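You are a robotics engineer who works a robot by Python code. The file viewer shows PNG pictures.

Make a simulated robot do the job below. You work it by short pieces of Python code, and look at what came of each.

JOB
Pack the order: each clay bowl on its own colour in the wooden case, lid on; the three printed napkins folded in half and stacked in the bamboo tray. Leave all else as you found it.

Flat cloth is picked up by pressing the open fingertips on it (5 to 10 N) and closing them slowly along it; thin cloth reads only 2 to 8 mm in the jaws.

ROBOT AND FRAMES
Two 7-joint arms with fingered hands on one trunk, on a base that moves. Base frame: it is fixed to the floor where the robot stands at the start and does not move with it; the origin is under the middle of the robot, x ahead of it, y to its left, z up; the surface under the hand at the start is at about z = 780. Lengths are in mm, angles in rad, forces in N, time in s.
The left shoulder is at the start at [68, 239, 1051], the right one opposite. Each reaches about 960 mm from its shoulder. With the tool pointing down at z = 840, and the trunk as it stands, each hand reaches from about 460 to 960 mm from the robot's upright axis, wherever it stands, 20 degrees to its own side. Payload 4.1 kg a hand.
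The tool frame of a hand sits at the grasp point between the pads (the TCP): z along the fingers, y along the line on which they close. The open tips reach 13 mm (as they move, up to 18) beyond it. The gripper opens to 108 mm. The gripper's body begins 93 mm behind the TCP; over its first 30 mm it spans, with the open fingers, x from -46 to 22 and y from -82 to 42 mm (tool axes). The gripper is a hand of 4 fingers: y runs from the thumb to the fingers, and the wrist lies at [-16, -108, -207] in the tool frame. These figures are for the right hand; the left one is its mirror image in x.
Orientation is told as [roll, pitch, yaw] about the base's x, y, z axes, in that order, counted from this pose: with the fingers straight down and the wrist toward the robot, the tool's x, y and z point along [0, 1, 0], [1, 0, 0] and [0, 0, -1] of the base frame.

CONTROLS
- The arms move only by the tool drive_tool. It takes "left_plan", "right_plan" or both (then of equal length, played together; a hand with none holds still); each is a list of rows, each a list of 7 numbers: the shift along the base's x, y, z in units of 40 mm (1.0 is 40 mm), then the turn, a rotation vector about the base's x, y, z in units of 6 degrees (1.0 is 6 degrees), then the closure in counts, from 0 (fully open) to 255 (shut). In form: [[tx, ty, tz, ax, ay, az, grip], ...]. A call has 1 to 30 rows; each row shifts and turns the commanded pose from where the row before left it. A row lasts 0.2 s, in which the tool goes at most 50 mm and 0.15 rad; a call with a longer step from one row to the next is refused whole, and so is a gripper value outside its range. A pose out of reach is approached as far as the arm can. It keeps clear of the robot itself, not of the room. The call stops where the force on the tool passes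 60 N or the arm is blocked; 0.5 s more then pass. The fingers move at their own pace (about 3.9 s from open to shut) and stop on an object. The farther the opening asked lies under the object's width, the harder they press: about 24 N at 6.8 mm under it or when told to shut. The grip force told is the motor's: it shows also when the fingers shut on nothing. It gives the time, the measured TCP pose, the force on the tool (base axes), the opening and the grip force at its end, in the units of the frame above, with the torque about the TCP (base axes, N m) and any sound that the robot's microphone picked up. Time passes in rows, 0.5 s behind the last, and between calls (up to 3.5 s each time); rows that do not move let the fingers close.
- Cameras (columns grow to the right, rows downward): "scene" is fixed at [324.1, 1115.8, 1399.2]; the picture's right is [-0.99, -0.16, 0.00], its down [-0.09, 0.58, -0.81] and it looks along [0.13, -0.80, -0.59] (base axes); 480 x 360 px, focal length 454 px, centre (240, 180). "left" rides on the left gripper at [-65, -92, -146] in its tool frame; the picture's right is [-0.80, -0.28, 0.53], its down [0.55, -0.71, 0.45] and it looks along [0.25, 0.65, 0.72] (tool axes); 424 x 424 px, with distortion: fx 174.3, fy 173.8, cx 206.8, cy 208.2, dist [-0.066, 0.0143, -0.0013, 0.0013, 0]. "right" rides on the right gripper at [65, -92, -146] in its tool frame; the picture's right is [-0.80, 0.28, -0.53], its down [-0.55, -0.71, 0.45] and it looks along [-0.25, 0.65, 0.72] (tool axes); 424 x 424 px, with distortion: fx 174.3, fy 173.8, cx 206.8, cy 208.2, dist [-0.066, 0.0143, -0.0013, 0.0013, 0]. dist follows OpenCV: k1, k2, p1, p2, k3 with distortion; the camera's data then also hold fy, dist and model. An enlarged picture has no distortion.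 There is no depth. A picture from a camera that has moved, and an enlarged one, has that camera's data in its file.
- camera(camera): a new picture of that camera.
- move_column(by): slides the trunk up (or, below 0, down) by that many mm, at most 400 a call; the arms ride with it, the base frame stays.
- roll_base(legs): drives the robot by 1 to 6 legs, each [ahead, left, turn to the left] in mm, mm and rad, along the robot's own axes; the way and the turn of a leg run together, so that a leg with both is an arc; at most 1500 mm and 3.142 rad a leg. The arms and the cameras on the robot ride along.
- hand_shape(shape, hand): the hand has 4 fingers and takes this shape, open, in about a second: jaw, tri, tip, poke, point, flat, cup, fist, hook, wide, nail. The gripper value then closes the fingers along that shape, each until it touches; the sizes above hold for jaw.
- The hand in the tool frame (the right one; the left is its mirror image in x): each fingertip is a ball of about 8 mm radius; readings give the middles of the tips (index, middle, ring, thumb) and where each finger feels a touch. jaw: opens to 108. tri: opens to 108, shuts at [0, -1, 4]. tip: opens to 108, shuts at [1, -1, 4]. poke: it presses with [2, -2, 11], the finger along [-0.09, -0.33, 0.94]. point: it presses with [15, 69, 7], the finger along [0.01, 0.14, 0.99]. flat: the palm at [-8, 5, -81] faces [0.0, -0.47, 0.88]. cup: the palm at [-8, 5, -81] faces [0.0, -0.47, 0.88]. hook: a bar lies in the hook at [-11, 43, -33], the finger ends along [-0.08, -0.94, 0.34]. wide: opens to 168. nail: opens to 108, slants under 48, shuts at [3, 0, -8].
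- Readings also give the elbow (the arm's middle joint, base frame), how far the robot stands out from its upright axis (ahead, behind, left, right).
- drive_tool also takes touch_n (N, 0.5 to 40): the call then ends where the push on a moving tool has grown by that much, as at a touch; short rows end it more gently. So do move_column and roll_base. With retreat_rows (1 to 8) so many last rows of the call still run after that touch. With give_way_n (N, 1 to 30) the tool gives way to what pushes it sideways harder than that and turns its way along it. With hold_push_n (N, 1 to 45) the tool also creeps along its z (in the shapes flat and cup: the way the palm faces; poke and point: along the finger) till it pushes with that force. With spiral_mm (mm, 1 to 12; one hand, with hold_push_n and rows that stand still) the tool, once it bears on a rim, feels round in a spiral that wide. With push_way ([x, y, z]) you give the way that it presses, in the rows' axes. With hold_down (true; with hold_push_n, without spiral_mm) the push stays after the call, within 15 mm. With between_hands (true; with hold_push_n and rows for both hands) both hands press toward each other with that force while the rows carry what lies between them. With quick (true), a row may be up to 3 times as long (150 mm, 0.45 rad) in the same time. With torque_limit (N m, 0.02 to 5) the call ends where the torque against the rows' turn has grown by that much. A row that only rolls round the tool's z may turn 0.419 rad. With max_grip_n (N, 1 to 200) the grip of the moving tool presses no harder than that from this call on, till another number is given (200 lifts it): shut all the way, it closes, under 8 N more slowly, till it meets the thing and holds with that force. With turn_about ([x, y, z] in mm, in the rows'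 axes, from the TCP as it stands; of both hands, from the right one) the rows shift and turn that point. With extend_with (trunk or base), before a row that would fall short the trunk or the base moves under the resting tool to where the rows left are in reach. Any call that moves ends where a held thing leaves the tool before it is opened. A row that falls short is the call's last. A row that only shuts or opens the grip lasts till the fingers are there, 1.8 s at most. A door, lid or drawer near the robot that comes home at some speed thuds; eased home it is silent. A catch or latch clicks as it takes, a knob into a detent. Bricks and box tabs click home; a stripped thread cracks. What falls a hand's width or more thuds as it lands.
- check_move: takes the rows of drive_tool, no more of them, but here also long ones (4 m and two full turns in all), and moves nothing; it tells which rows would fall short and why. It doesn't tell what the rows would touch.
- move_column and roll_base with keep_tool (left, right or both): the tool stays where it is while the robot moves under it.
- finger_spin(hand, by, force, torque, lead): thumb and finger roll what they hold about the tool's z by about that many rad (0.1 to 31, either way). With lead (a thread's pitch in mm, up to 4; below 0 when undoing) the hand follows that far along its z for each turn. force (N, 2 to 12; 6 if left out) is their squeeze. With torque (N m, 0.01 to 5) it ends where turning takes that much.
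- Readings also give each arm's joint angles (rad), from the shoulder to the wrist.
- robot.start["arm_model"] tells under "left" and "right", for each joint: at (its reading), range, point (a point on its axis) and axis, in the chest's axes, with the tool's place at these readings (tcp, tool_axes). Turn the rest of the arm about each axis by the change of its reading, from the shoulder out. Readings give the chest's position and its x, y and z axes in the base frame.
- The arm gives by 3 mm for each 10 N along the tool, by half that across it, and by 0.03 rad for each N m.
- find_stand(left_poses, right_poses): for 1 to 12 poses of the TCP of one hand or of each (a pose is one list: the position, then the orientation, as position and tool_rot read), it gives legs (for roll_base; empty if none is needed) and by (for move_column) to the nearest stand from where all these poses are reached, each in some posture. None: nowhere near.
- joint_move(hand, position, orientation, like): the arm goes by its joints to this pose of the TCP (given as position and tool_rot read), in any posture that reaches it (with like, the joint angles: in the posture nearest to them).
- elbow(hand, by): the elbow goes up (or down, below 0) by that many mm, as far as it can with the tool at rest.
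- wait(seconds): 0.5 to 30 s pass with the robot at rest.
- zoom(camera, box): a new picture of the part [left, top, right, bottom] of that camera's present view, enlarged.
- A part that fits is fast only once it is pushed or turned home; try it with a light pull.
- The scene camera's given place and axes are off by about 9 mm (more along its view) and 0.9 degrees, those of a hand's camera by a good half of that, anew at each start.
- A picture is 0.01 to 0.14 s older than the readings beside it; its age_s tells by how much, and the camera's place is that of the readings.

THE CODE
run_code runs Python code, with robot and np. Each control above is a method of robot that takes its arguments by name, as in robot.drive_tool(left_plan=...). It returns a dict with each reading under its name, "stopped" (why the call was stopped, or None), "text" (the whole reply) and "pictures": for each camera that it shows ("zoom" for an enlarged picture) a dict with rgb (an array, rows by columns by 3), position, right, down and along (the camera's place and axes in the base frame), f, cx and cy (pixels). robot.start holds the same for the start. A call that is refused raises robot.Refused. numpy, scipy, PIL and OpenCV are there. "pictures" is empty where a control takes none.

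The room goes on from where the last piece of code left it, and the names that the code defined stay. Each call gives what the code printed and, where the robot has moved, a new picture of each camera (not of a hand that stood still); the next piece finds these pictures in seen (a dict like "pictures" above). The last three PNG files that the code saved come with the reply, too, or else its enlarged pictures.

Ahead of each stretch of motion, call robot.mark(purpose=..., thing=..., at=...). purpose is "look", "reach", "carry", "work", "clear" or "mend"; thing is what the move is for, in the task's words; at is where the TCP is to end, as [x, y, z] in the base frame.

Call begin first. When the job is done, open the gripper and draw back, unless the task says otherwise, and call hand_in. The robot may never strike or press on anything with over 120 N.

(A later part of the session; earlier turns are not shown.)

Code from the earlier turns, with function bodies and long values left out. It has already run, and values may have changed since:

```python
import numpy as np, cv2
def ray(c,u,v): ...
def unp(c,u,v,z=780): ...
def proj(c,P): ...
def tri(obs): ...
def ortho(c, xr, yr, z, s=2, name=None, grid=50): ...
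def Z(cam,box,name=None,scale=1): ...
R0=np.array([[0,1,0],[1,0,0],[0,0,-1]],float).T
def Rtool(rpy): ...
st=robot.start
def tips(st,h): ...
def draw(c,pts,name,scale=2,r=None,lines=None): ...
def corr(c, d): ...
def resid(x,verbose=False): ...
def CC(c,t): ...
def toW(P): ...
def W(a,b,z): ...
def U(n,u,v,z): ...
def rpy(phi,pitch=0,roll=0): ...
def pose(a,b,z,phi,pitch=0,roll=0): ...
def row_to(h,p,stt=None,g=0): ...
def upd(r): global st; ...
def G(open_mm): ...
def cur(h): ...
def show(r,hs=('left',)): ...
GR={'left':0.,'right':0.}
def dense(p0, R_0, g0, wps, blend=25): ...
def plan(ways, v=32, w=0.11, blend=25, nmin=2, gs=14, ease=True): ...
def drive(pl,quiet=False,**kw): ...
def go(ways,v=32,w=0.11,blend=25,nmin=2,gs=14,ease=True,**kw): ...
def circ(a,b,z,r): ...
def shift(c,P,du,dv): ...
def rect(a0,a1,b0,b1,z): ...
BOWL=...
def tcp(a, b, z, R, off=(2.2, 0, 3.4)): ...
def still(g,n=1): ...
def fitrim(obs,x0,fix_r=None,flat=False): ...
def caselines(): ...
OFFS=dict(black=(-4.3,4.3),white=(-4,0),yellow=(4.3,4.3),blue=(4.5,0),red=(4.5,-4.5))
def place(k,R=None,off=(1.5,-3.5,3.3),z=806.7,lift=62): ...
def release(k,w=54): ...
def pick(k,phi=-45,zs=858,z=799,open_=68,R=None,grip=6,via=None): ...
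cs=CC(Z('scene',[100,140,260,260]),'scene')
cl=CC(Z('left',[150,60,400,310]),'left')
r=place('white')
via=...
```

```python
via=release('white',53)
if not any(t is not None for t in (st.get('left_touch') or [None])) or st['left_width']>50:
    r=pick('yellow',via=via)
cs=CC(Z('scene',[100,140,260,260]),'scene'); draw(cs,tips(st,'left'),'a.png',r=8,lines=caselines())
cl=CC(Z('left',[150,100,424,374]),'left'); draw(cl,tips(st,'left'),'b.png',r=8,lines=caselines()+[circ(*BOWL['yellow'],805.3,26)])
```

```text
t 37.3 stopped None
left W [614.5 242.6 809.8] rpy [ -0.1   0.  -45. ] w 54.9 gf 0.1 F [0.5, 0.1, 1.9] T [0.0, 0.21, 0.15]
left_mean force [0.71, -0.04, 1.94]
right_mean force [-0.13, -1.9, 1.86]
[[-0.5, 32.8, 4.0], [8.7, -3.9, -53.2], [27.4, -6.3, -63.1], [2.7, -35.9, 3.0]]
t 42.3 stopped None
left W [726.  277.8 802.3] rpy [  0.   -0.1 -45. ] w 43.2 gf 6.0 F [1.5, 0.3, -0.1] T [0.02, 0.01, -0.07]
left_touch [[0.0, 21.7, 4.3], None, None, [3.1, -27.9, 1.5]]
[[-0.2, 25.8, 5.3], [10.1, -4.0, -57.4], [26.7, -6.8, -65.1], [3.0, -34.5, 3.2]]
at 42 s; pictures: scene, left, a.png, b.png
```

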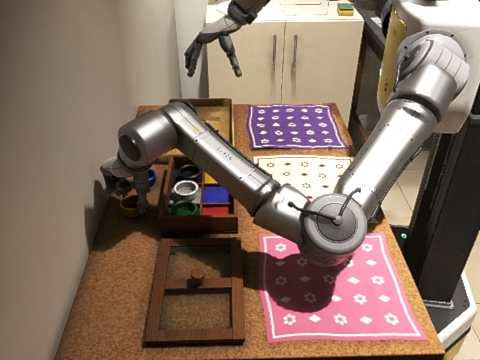

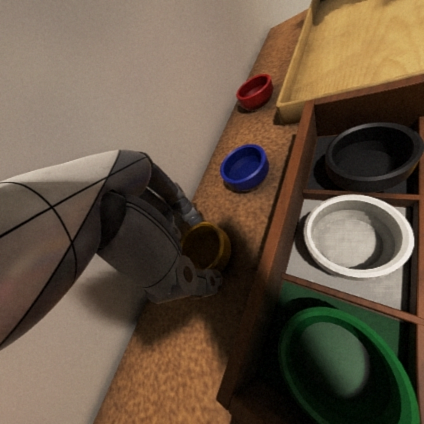

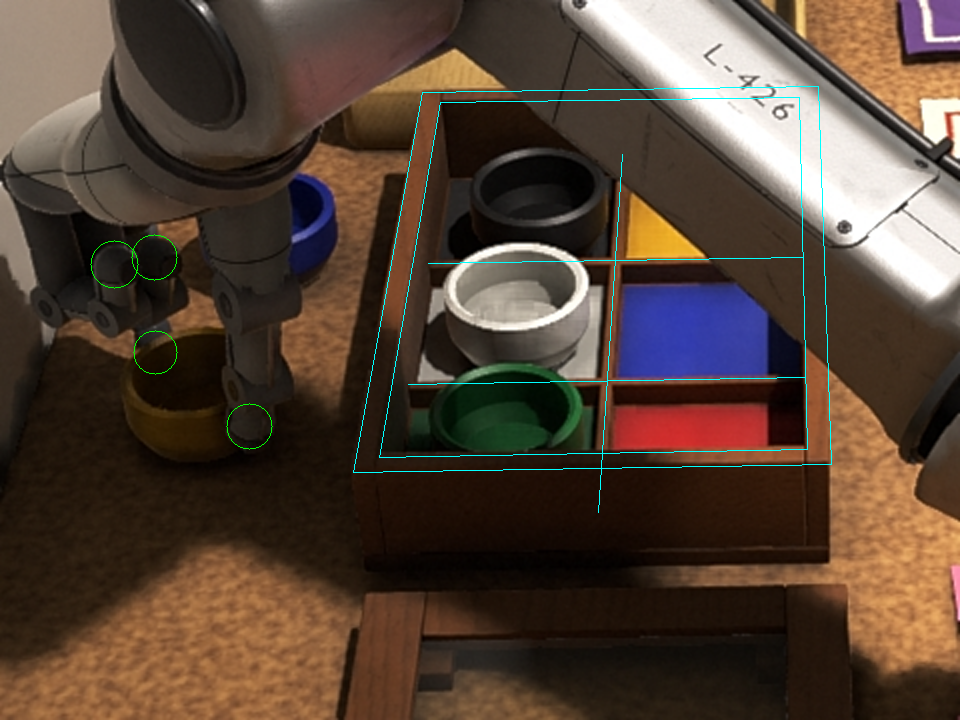

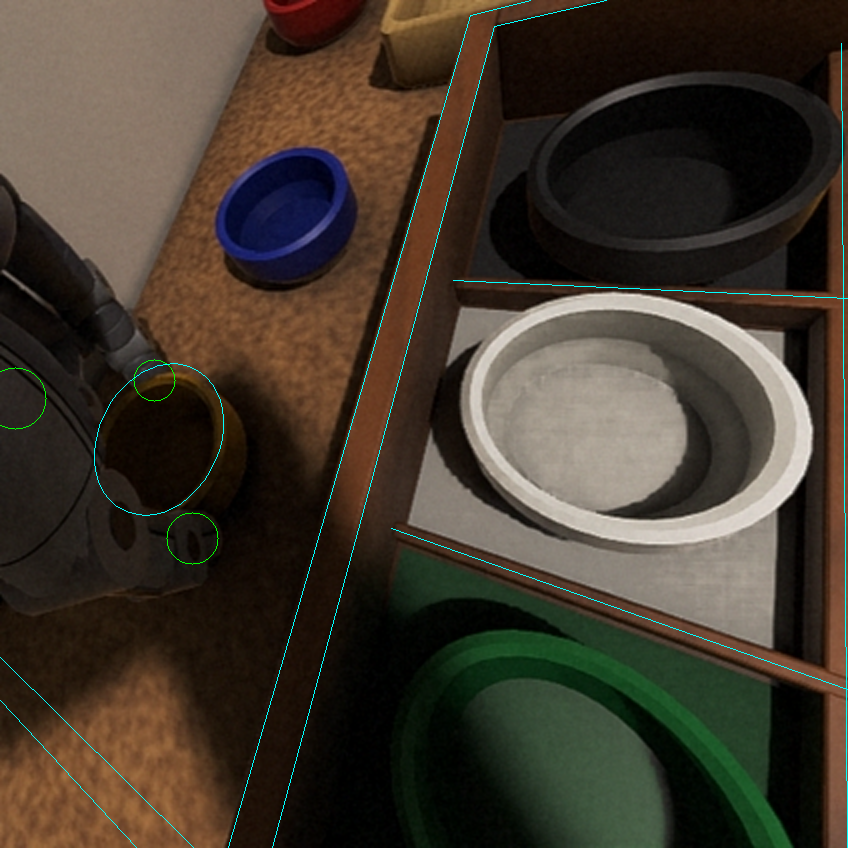

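```python
def release2(k):
    p0,_=cur('left')
    robot.mark(purpose='clear',thing=k+' clay bowl',at=list(p0+[0,0,48]))
    drive({'left_plan':still(G(48))},quiet=True)
    r=drive({'left_plan':still(G(53))}); print(r['left_fingertips'])
    return [(p0+[0,0,22],None,G(53)),(p0+[0,0,52],None,G(57))]
r=place('yellow')
if toW(r['left_position'])[2]<813:
    via=release2('yellow')
    if st['left_width']>50: r=pick('blue',via=via)
cs=CC(Z('scene',[100,130,260,250]),'scene'); draw(cs,tips(st,'left'),'c.png',r=8,lines=caselines())
```

```text
t 46.5 stopped None
left W [551.6 174.7 810.1] rpy [ -0.1   0.  -45. ] w 43.7 gf 5.5 F [0.4, 0.1, 0.1] T [0.0, -0.01, 0.11]
left_touch [[-0.9, 20.2, 4.0], None, None, [2.6, -28.2, 2.4]]
t 48.1 stopped None
left W [551.5 174.8 810.3] rpy [ -0.1   0.  -45. ] w 51.0 gf 0.1 F [0.4, 0.2, 0.6] T [-0.01, -0.02, 0.11]
left_mean force [0.29, 0.41, 0.57]
right_mean force [-0.79, -2.72, 0.52]
[[-0.6, 31.1, 4.9], [9.9, -2.7, -62.9], [26.8, -4.7, -70.7], [4.6, -37.2, 3.0]]
t 53.3 stopped None
left W [714.5 181.  801.9] rpy [  0.   -0.1 -45. ] w 43.3 gf 6.0 F [1.3, 0.1, 0.2] T [-0.09, 0.09, 0.03]
left_touch [[0.0, 19.3, 3.8], None, None, [3.0, -28.3, 2.3]]
[[0.7, 23.7, 4.6], [8.6, -4.0, -54.7], [26.2, -7.7, -63.2], [3.5, -36.4, 2.6]]
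at 53 s; pictures: scene, left, a.png, b.png, c.png
```

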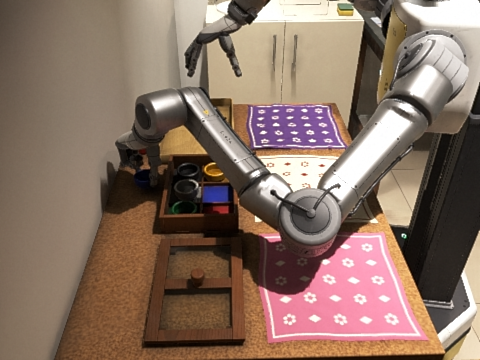

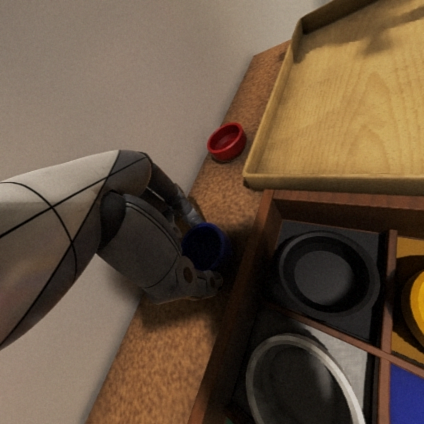

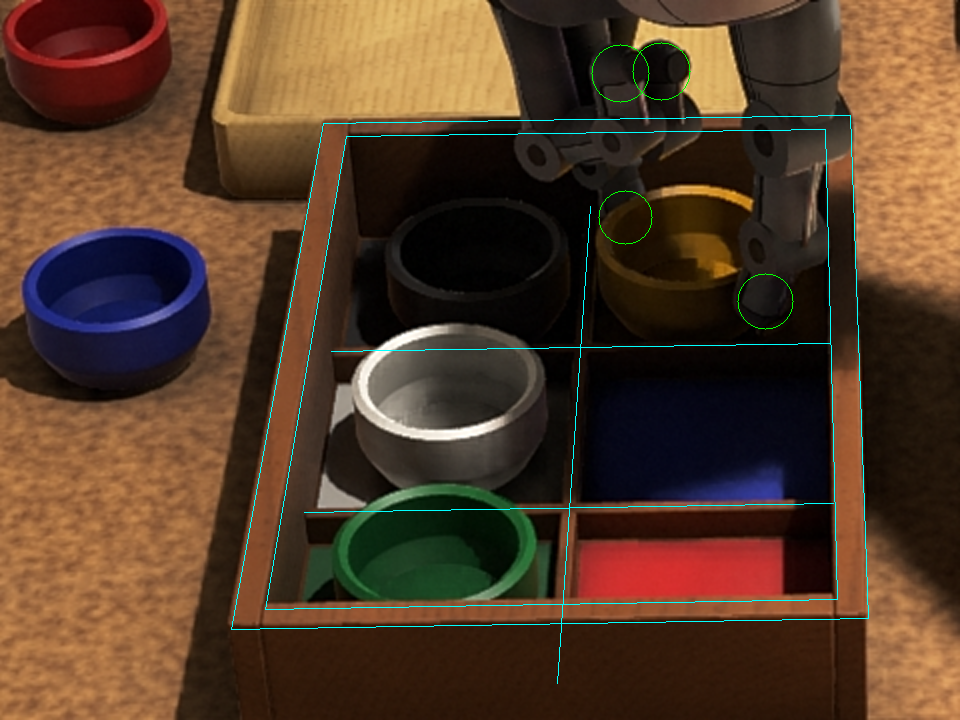

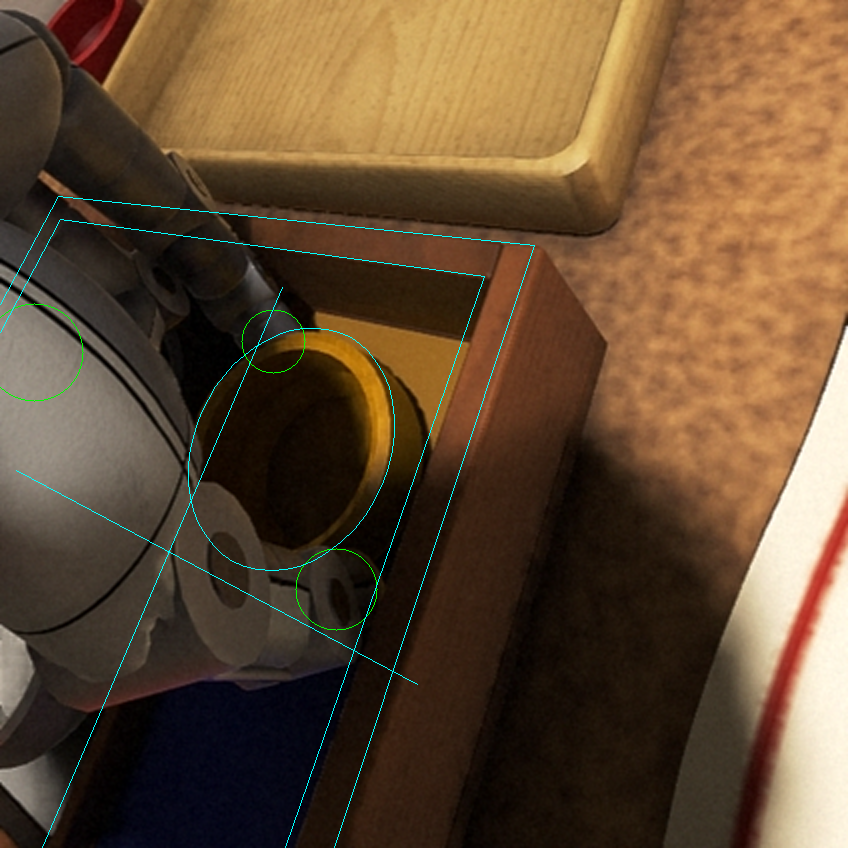

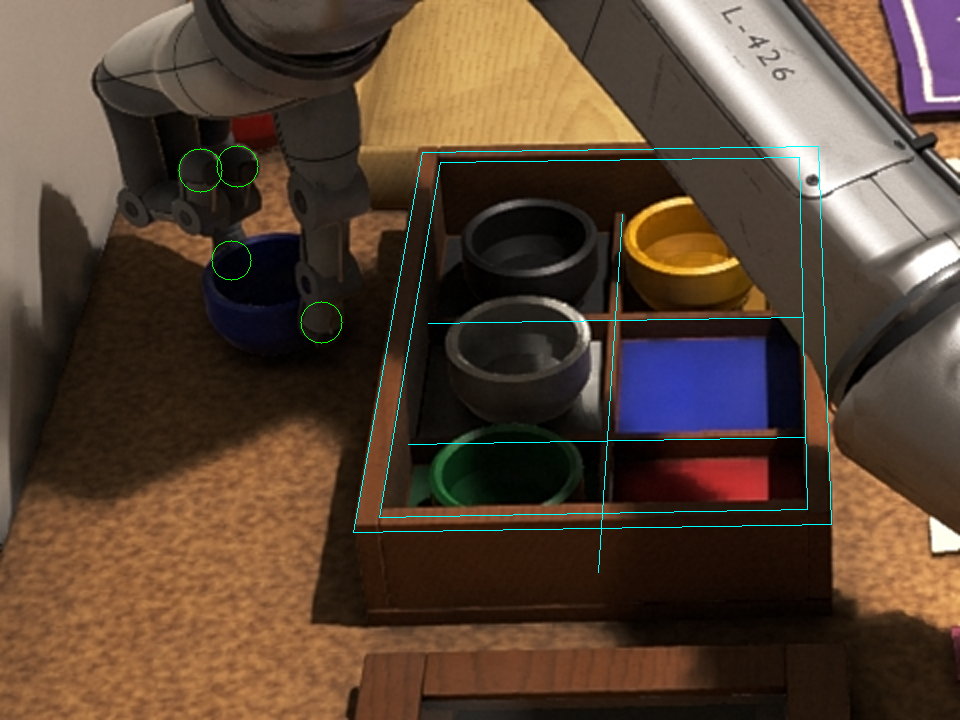

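```python
CS=np.array([4.3,-3.2])
p,Rr=cur('left'); M=Rr.as_matrix()@R0
def intool(c,u,v,x):
    o=M.T@(c['position']-p); d=M.T@ray(c,u/2,v/2); t=(x-o[0])/d[0]; return (o+t*d).round(1)
print('ring PIP',intool(cs,133,208,35),'DIP',intool(cs,187,215,35),'knuckle',intool(cs,118,85,30))
print([U(cs,93,82,z) for z in (880,890,900)],U(cs,118,205,838))
HP=[(27,42,-36,11),(28,40,-88,16),(10,48,-88,16),(9,45,-30,11),(-3,56,-40,10),(-2,48,-16,10),(0,42,4,8),(36,0,-105,12),(38,-30,-125,14),(16,-108,-207,58),(-65,-92,-146,25)]
for phi in (-45,-60,-75,-90):
    out=[]
    for lean in (0,5,10,15):
        Rr_=rpy(phi,0,lean); Mm=Rr_.as_matrix()@R0
        T=tcp(*BOWL['red'],799,Rr_)
        out.append(round(max(toW(T+Mm@np.array(h[:3]))[0]+h[3] for h in HP),1))
    print(phi,out)
for phi,lean in ((-75,10),(-85,8),(-60,15)):
    Rr_=rpy(phi,0,lean); T=tcp(*BOWL['red'],799,Rr_)
    print(phi,lean,robot.check_move(left_plan=[row_to('left',list(T+[0,0,60])+list(Rr_.as_euler('xyz')),g=255),[0,0,-1.5,0,0,0,255]])['text'][:300])
cl=CC(Z('left',[170,90,290,210]),'left'); draw(cl,None,'b.png',lines=[circ(*BOWL['red'],805.3,26),np.array([W(789,b,782) for b in range(-100,200,20)])])
```

```text
ring PIP [ 35.   29.3 -33.9] DIP [ 35.   -8.  -48.2] knuckle [ 30.   33.  -83.5]
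[array([771. , 167.5, 880. ]), array([766.2, 184.2, 890. ]), array([761.3, 200.8, 900. ])] [764.9 186.2 838. ]
-45 [np.float64(808.0), np.float64(802.3), np.float64(798.6), np.float64(795.9)]
-60 [np.float64(803.8), np.float64(796.9), np.float64(792.7), np.float64(789.4)]
-75 [np.float64(796.8), np.float64(789.0), np.float64(784.4), np.float64(780.7)]
-90 [np.float64(817.3), np.float64(798.9), np.float64(780.6), np.float64(770.3)]
-75 10 every row is in reach
left fingertips at the last pose, as now bent (base frame): [[734.0, 154.0, 799.0], [721.0, 179.0, 859.0], [733.0, 189.0, 870.0], [711.0, 210.0, 800.0]]
-85 8 every row is in reach
left fingertips at the last pose, as now bent (base frame): [[730.0, 153.0, 799.0], [723.0, 180.0, 860.0], [738.0, 188.0, 870.0], [716.0, 212.0, 800.0]]
-60 15 every row is in reach
left fingertips at the last pose, as now bent (base frame): [[740.0, 157.0, 799.0], [716.0, 174.0, 859.0], [725.0, 187.0, 871.0], [703.0, 205.0, 800.0]]
at 53 s; pictures: scene, b.png
```

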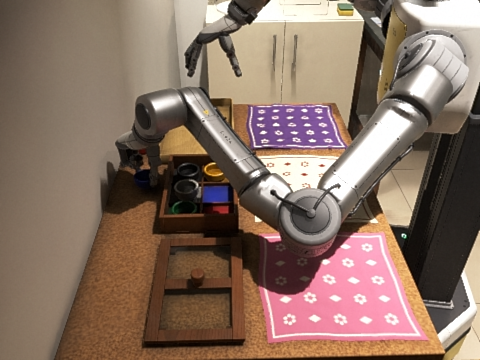

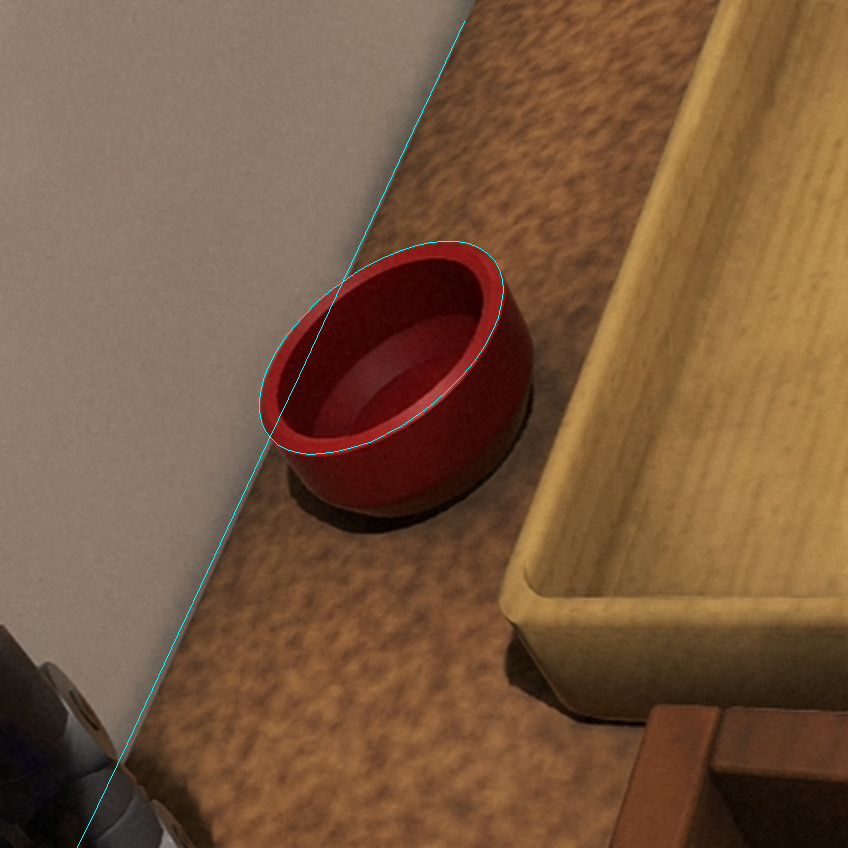

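```python
r=place('blue')
if toW(r['left_position'])[2]<813:
    via=release2('blue')
    if st['left_width']>50:
        go({'left':via[:1]},v=14,quiet=True,ease=False,nmin=1)
        RR=rpy(-78,0,10); T=tcp(*BOWL['red'],799,RR)
        robot.mark(purpose='reach',thing='red clay bowl',at=list(T))
        r=go({'left':via[1:]+[(T+W(-25,10,62),RR,G(66)),(T+[0,0,32],RR,G(66))]},v=30,blend=22)
cs=CC(Z('scene',[100,70,260,240]),'scene'); draw(cs,tips(st,'left'),'a.png',r=8,lines=caselines())
cl=CC(Z('left',[100,130,300,330]),'left'); draw(cl,tips(st,'left'),'b.png',r=8,lines=[circ(*BOWL['red'],805.3,26),np.array([W(789,b,782) for b in range(-100,200,20)])])
```

```text
t 57.3 stopped None
left W [551.4 240.2 809.6] rpy [ -0.1  -0.3 -44.9] w 41.2 gf 6.2 F [0.4, -0.4, 0.1] T [0.1, -0.08, 0.19]
left_touch [[0.2, 18.0, 2.7], None, None, [2.8, -28.0, 2.6]]
t 59.3 stopped None
left W [551.5 240.2 810. ] rpy [  0.   -0.3 -44.9] w 53.6 gf 0.0 F [0.4, -0.3, 0.5] T [0.1, -0.09, 0.18]
left_mean force [0.36, -0.3, 0.46]
right_mean force [-0.7, -0.74, -0.23]
[[-0.3, 34.3, 4.0], [8.4, -4.4, -51.6], [26.3, -6.7, -60.9], [3.0, -35.4, 3.4]]
t 63.1 stopped None
left W [743.3  42.  833.9] rpy [  9.8   0.2 -77.9] w 67.5 gf 0.0 F [-0.1, -0.4, 0.4] T [-0.08, -0.03, 0.26]
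at 63 s; pictures: scene, left, a.png, b.png
```

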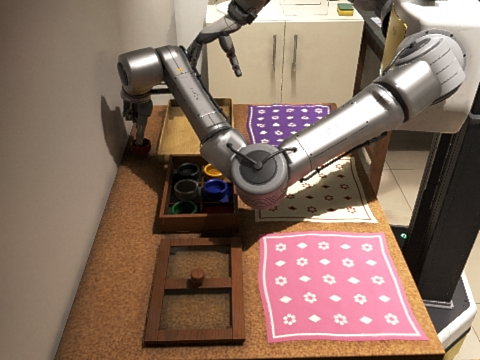

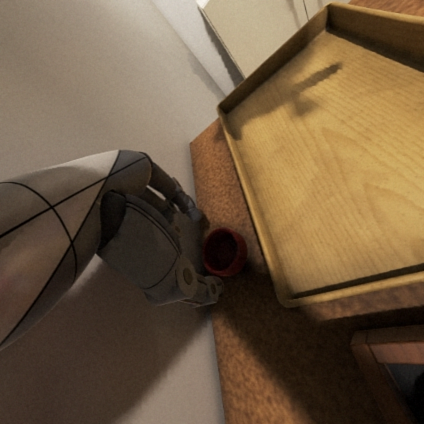

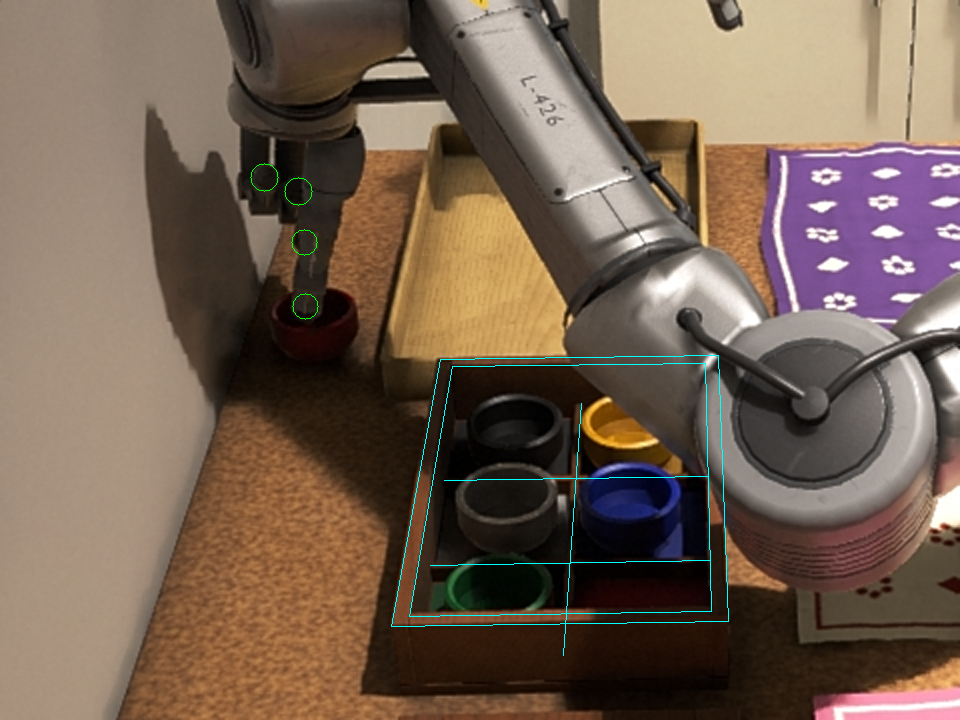

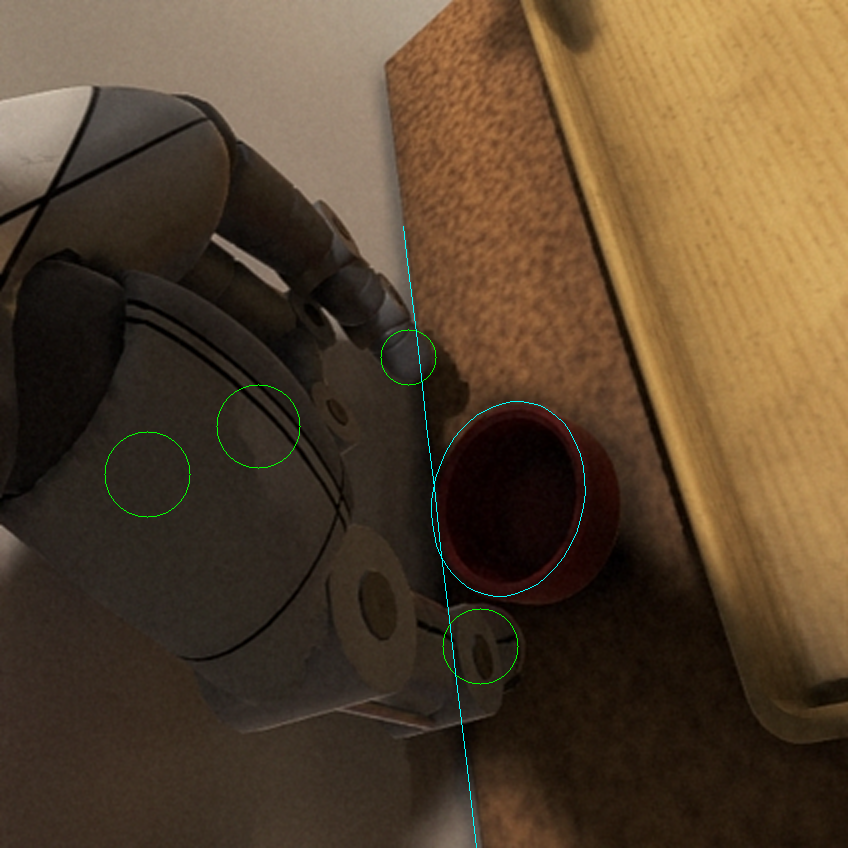

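```python
print(st['left_elbow'])
pl=plan({'left':[(T,RR,G(66))]},v=18); pl['left_plan']+=still(255)
r=drive(pl,max_grip_n=6); print(r['left_fingertips'])
if 38<r['left_width']<52:
    CS=np.array([4.3,-2.8]); OFFS['red']=(5.3,-4.8)
    r=place('red',R=rpy(-45,0,5))
```

```text
[386.0, 434.0, 920.0]
t 65.9 stopped None
left W [743.   40.7 802.2] rpy [ 10.2   0.  -78.3] w 43.6 gf 5.7 F [-0.1, -1.2, -0.9] T [0.15, -0.12, 0.21]
left_touch [[0.5, 21.3, 3.7], None, None, [3.4, -27.8, 1.9]]
[[-1.2, 26.7, 5.1], [8.3, -3.8, -55.9], [26.4, -6.6, -63.6], [3.0, -34.4, 2.6]]
t 70.9 stopped None
left W [551.9 306.9 810.4] rpy [  5.   -0.2 -45. ] w 42.2 gf 6.1 F [0.4, -0.2, 3.2] T [0.1, 0.09, 0.13]
left_touch [[-0.5, 19.7, 4.0], None, None, [2.8, -28.3, 2.2]]
at 71 s; pictures: scene, left, a.png, b.png
```

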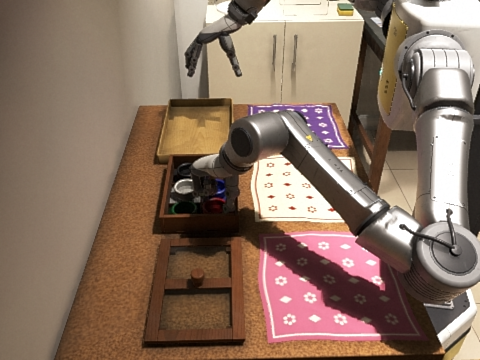

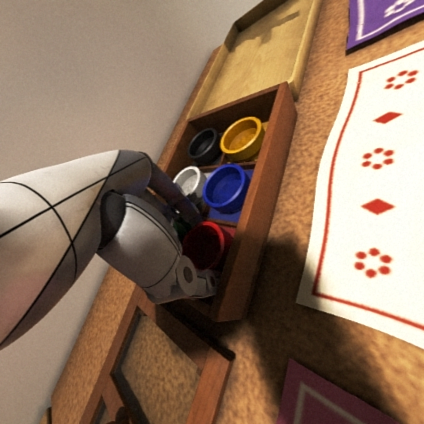

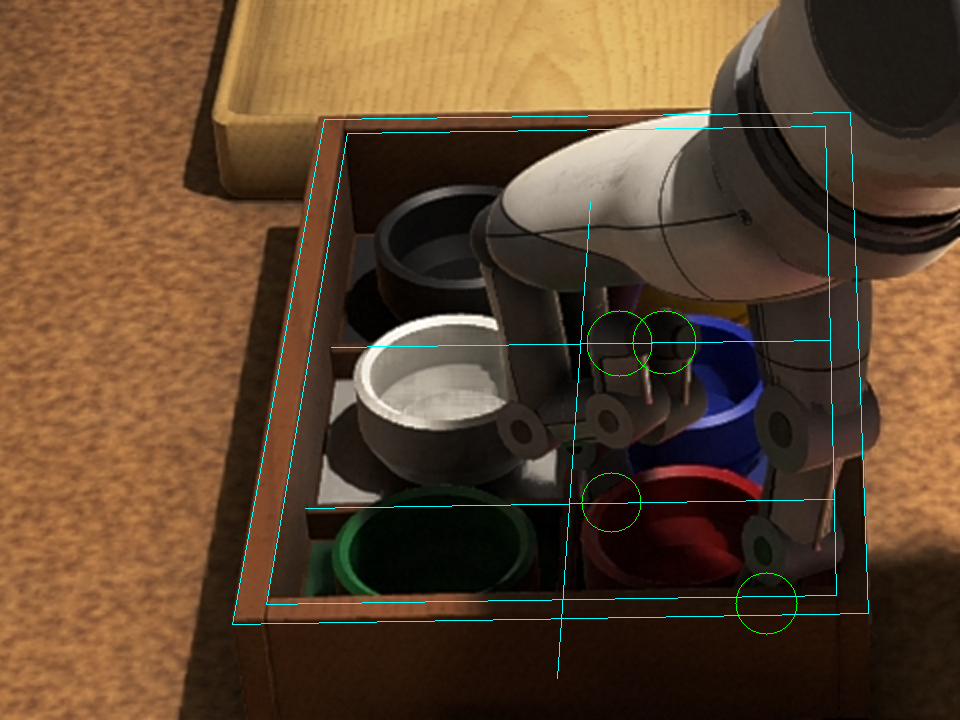

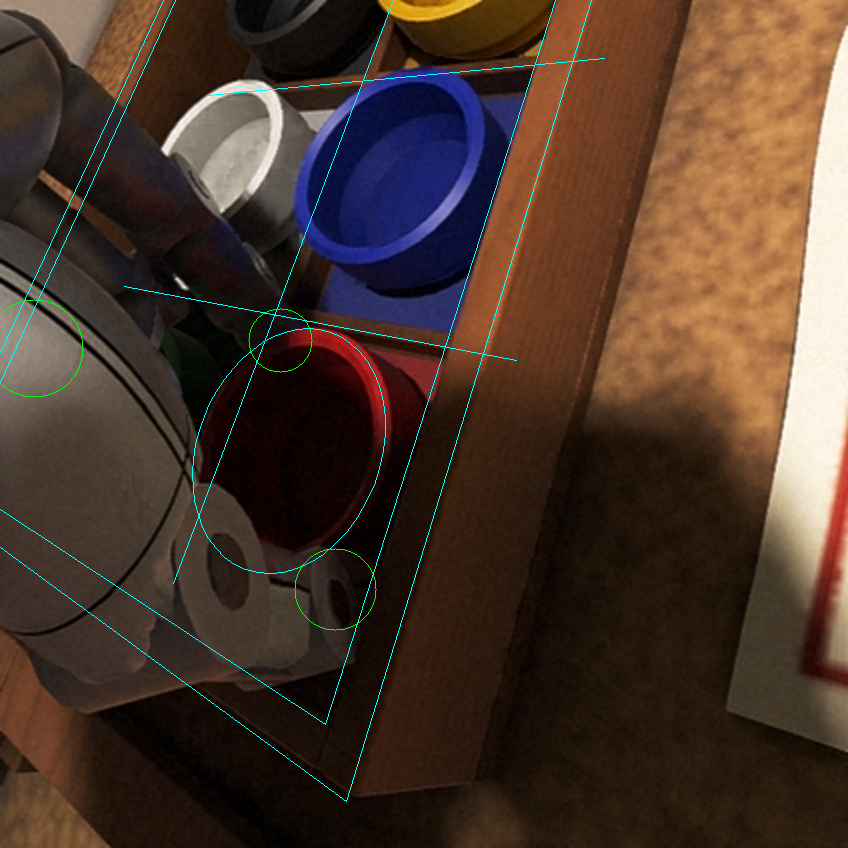

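```python
via=release2('red')
if st['left_width']>50:
    p0,_=cur('left')
    go({'left':[(p0+[0,0,60],None,G(55))]},v=22,quiet=True)
    KNOB=(577.6,498.3); RL=rpy(-25)
    robot.mark(purpose='reach',thing='lid of the wooden case',at=list(W(*KNOB,813)))
    upd(robot.hand_shape(shape='tri',hand='left')); GR['left']=0
    r=go({'left':[(W(KNOB[0],KNOB[1]-10,872),RL,G(58)),(W(*KNOB,852),RL,G(50))]},v=30,gs=18)
    print(r['left_fingertips'])
cs=CC(Z('scene',[140,145,260,235]),'scene'); draw(cs,None,'a.png',r=8,lines=caselines())
cl=CC(Z('left',[150,130,370,350]),'left'); draw(cl,tips(st,'left'),'b.png',r=8,lines=[rect(500,654.5,385,611.5,795.7),circ(*KNOB,820,12)])
cl2=CC(Z('left',[200,10,424,200]),'left'); draw(cl2,None,'c.png',lines=caselines()+[rect(500,654.5,385,611.5,795.7)])
```

```text
t 72.6 stopped None
left W [551.9 307.  809.9] rpy [  4.9  -0.2 -44.9] w 54.6 gf 0.1 F [0.4, 0.7, 1.2] T [0.01, 0.09, 0.07]
left_mean force [0.4, 0.58, 1.1]
right_mean force [-1.74, 0.06, -0.33]
[[0.1, 33.7, 3.7], [9.0, -4.0, -53.3], [26.8, -6.5, -61.5], [3.1, -36.1, 3.5]]
t 77.5 stopped None
left W [577.4 498.4 851.7] rpy [ -0.    0.6 -25.1] w 51.0 gf 0.1 F [-0.1, -0.3, 0.3] T [0.11, 0.08, 0.08]
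[[-8.1, 31.8, 4.2], [9.0, 33.0, 4.6], [27.0, -7.8, -59.6], [3.0, -33.7, 2.7]]
at 77 s; pictures: scene, left, a.png, b.png, c.png
```

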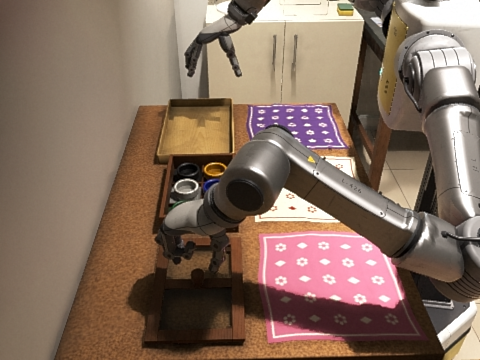

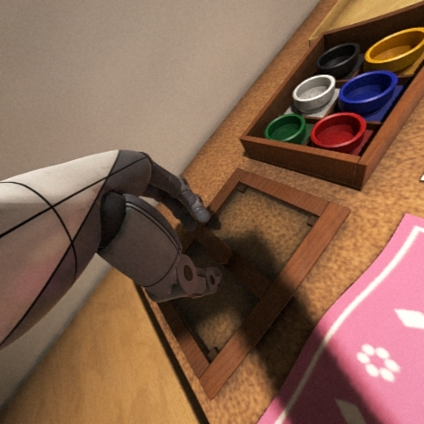

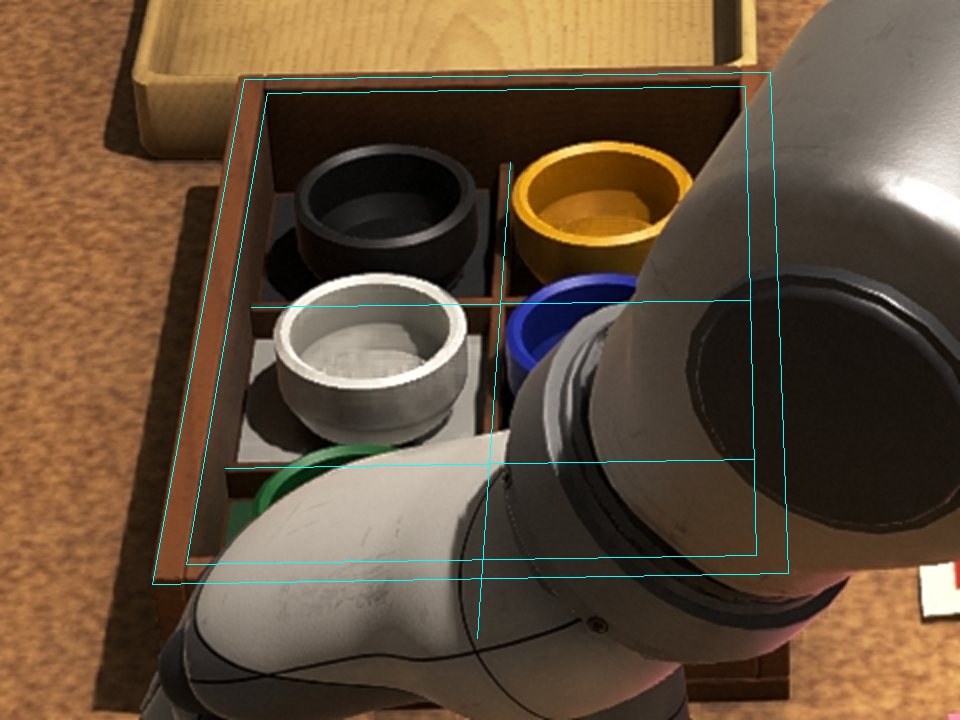

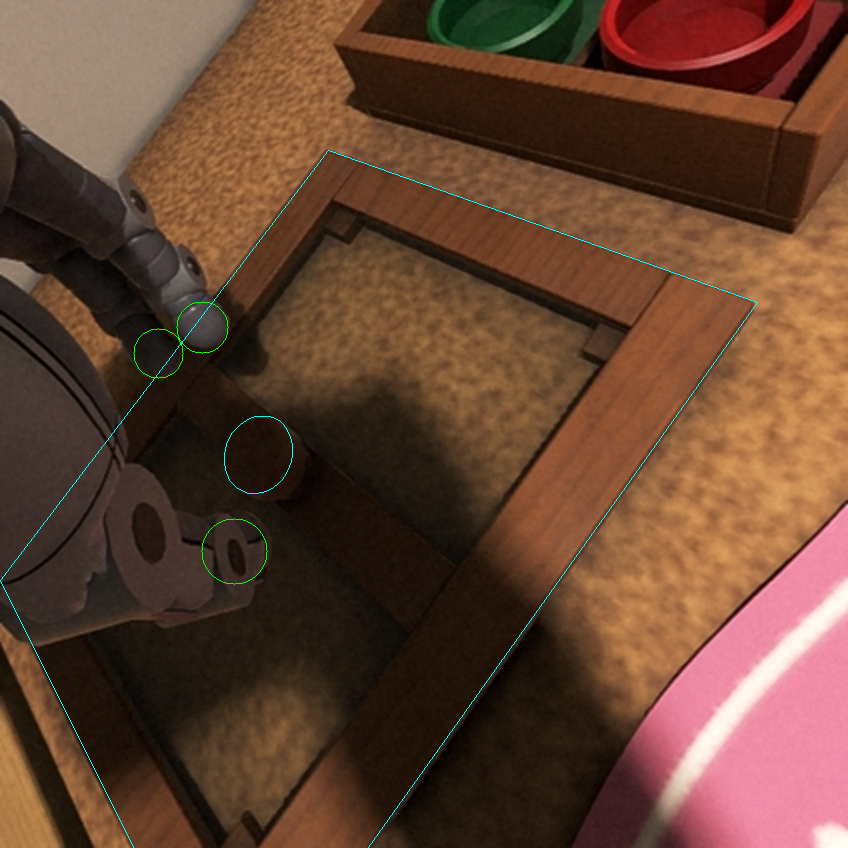

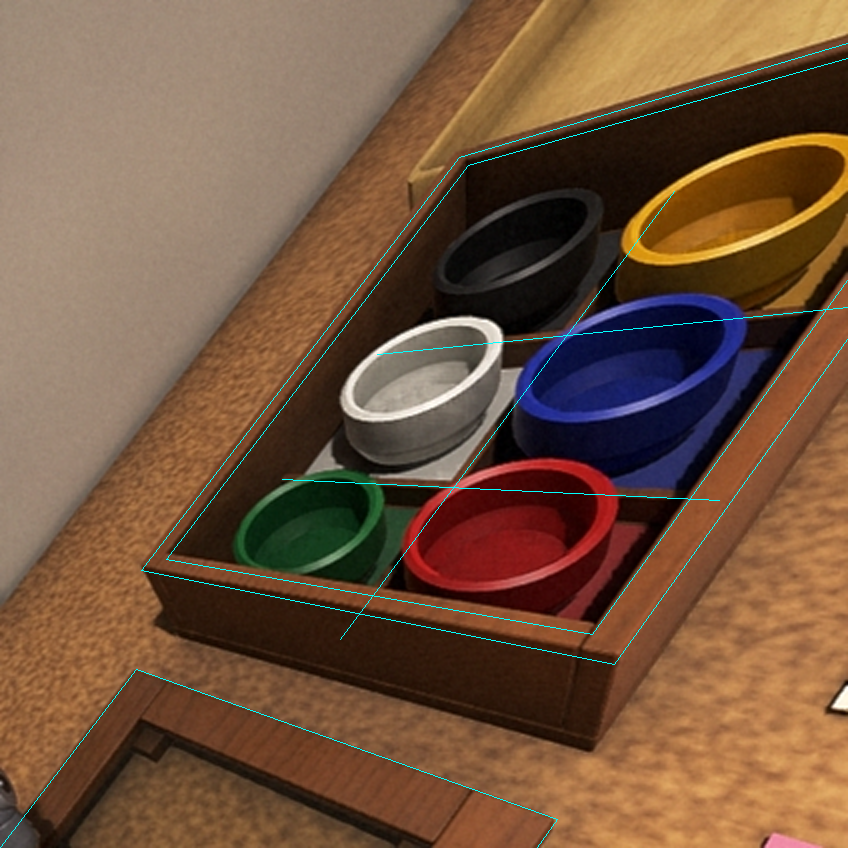

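```python
print([U(cl2,*p,824.7) for p in [(141,566),(614,657),(458,155)]],[U(cl,*p,824.7) for p in [(333,44),(829,141)]],[U(cs,*p,824.7) for p in [(152,581),(241,75),(770,67)]])
offk=(1.3,0,3.8)
T=tcp(*KNOB,811,RL,offk)
pl=plan({'left':[(T,RL,G(42))]},v=20); pl['left_plan']+=still(255)
r=drive(pl,max_grip_n=14); print(r['left_fingertips'])
cl=CC(Z('left',[150,100,400,350]),'left'); draw(cl,tips(st,'left'),'b.png',r=8,lines=[rect(500,654.5,385,611.5,795.7),circ(*KNOB,820,12)])
```

```text
[array([660.5, 355.2, 824.7]), array([505.2, 355.2, 824.7]), array([660.2, 128.3, 824.7])] [array([660.7, 355.1, 824.7]), array([502.5, 355.6, 824.7])] [array([658.9, 355.9, 824.7]), array([659.8, 127.7, 824.7]), array([504.2, 127.4, 824.7])]
t 80.5 stopped None
left W [577.7 497.1 814.5] rpy [ -0.2  -0.4 -25.1] w 17.2 gf 14.3 F [1.4, -0.2, 0.0] T [-0.04, 0.13, 0.16]
left_touch [[-5.9, 8.5, 4.1], [7.3, 11.2, 4.4], None, [0.5, -11.8, 2.9]]
[[-8.7, 13.2, 4.7], [10.4, 15.5, 4.1], [27.1, -7.4, -64.9], [-0.3, -16.6, 3.0]]
at 81 s; pictures: scene, left, b.png
```

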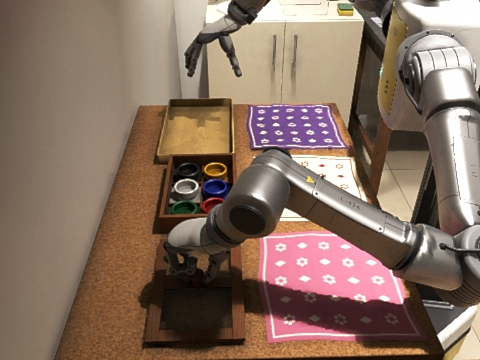

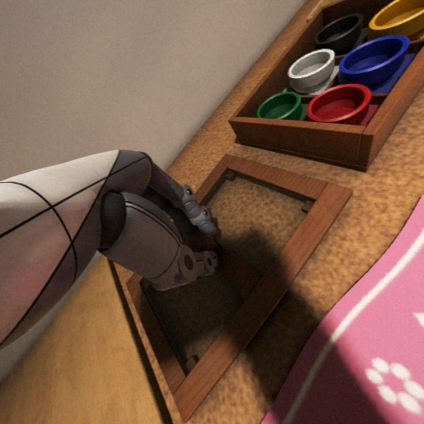

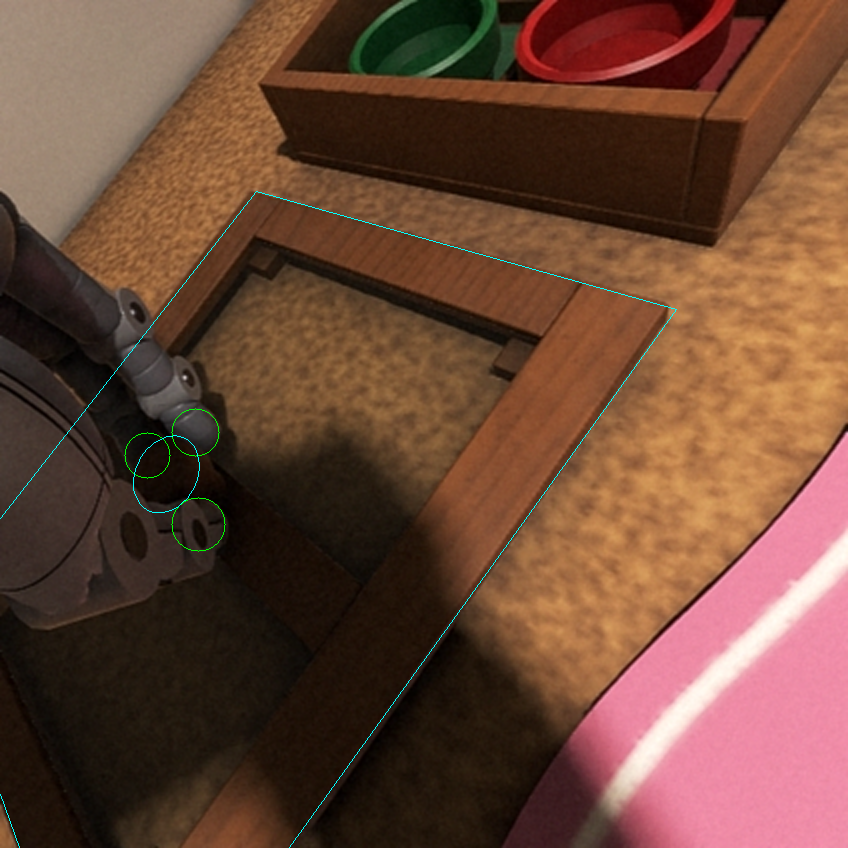

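```python
CS=np.array([4.9,-4.9])
pL,RLc=cur('left')
dl=W(4.2,-256.7,0)
robot.mark(purpose='carry',thing='lid of the wooden case',at=list(pL+dl+[0,0,37]))
r=go({'left':[(pL+[0,0,66],None,255),(pL+dl+[0,0,66],None,255),(pL+dl+[0,0,51],None,255)]},v=28,blend=[14,10])
print(r['left_fingertips'])
lz=795.7+51
lidl=[rect(500+CS[0],654.5+CS[0],133+CS[1],360+CS[1],lz)]
cs=CC(Z('scene',[135,125,275,240]),'scene'); draw(cs,None,'a.png',r=8,lines=caselines()[:1]+lidl)
cl=CC(Z('left',[130,130,400,424]),'left'); draw(cl,None,'b.png',r=8,lines=caselines()[:1]+lidl)
```

```text
t 83.8 stopped None
left W [581.2 240.5 865.5] rpy [ -0.1  -0.3 -25. ] w 16.1 gf 14.3 F [0.1, -1.6, -0.6] T [0.21, 0.03, 0.29]
left_touch [[-6.1, 8.7, 5.3], [6.8, 11.2, 3.5], None, [-0.5, -11.8, 3.2]]
[[-9.0, 12.9, 4.8], [10.3, 15.4, 5.0], [28.1, -5.0, -70.0], [-0.1, -18.3, 3.3]]
at 84 s; pictures: scene, left, a.png, b.png
```

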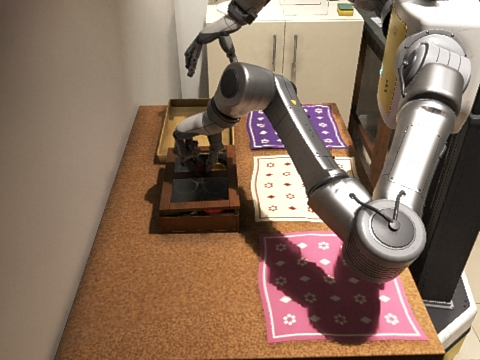

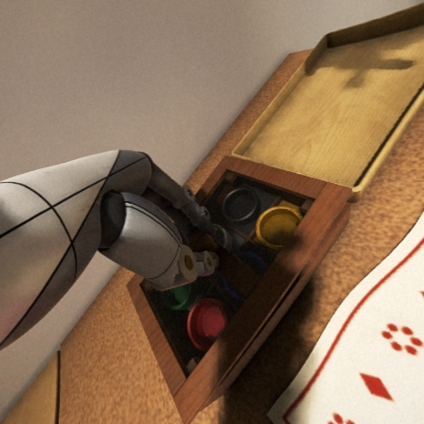

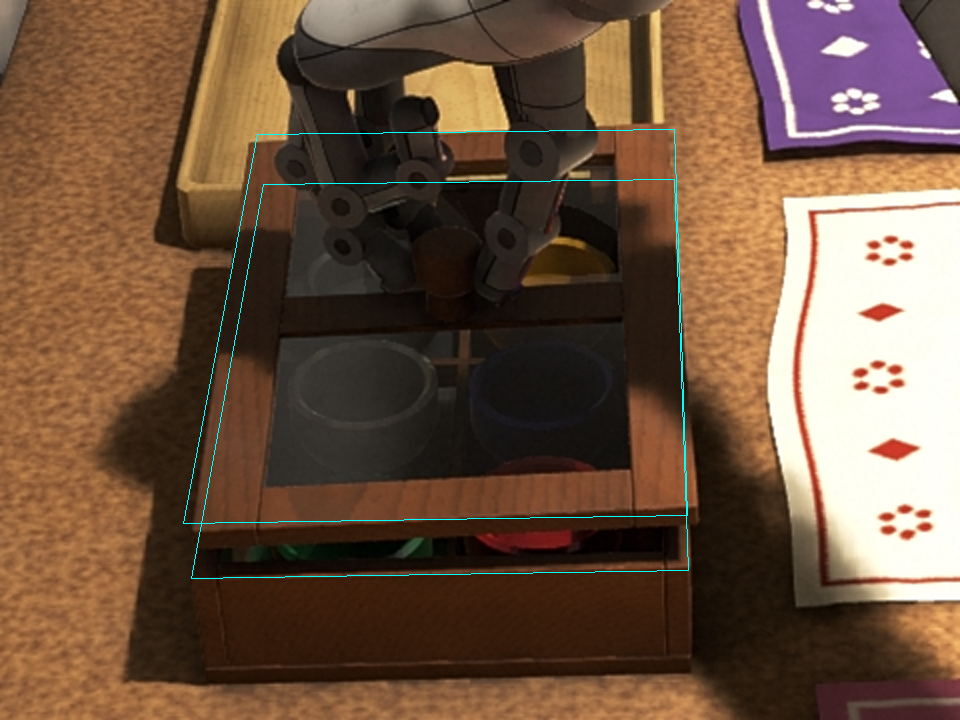

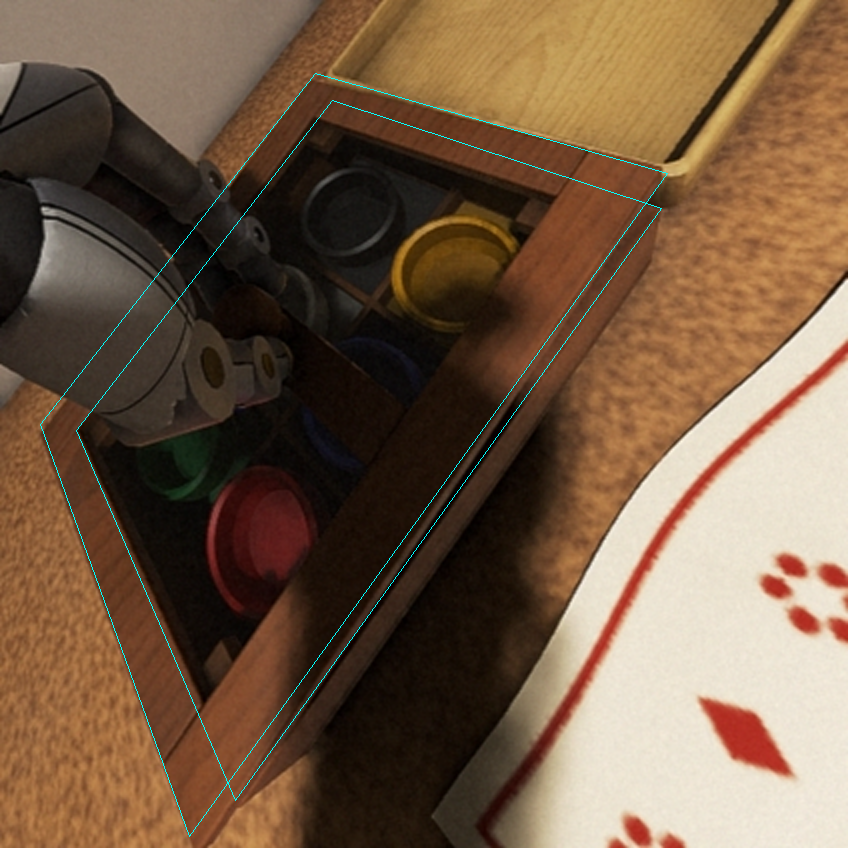

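```python
print([U(cs,*p,lz) for p in [(698,511),(193,530),(250,143),(668,127)]],[U(cs,*p,824.7) for p in [(193,577),(690,569)]])
print([U(cl,*p,lz) for p in [(197,846),(47,434),(313,77),(660,168)]])
z=Z('scene',[150,185,250,240],'a.png',2)
```

```text
[array([501.6, 353.2, 846.7]), array([656. , 358.3, 846.7]), array([661.5, 134. , 846.7]), array([507. , 126.8, 846.7])] [array([658.8, 354.5, 824.7]), array([504.1, 354.7, 824.7])]
[array([502. , 353.7, 846.7]), array([650.5, 353.2, 846.7]), array([658.4, 130.5, 846.7]), array([507.1, 127.3, 846.7])]
at 84 s; pictures: a.png
```

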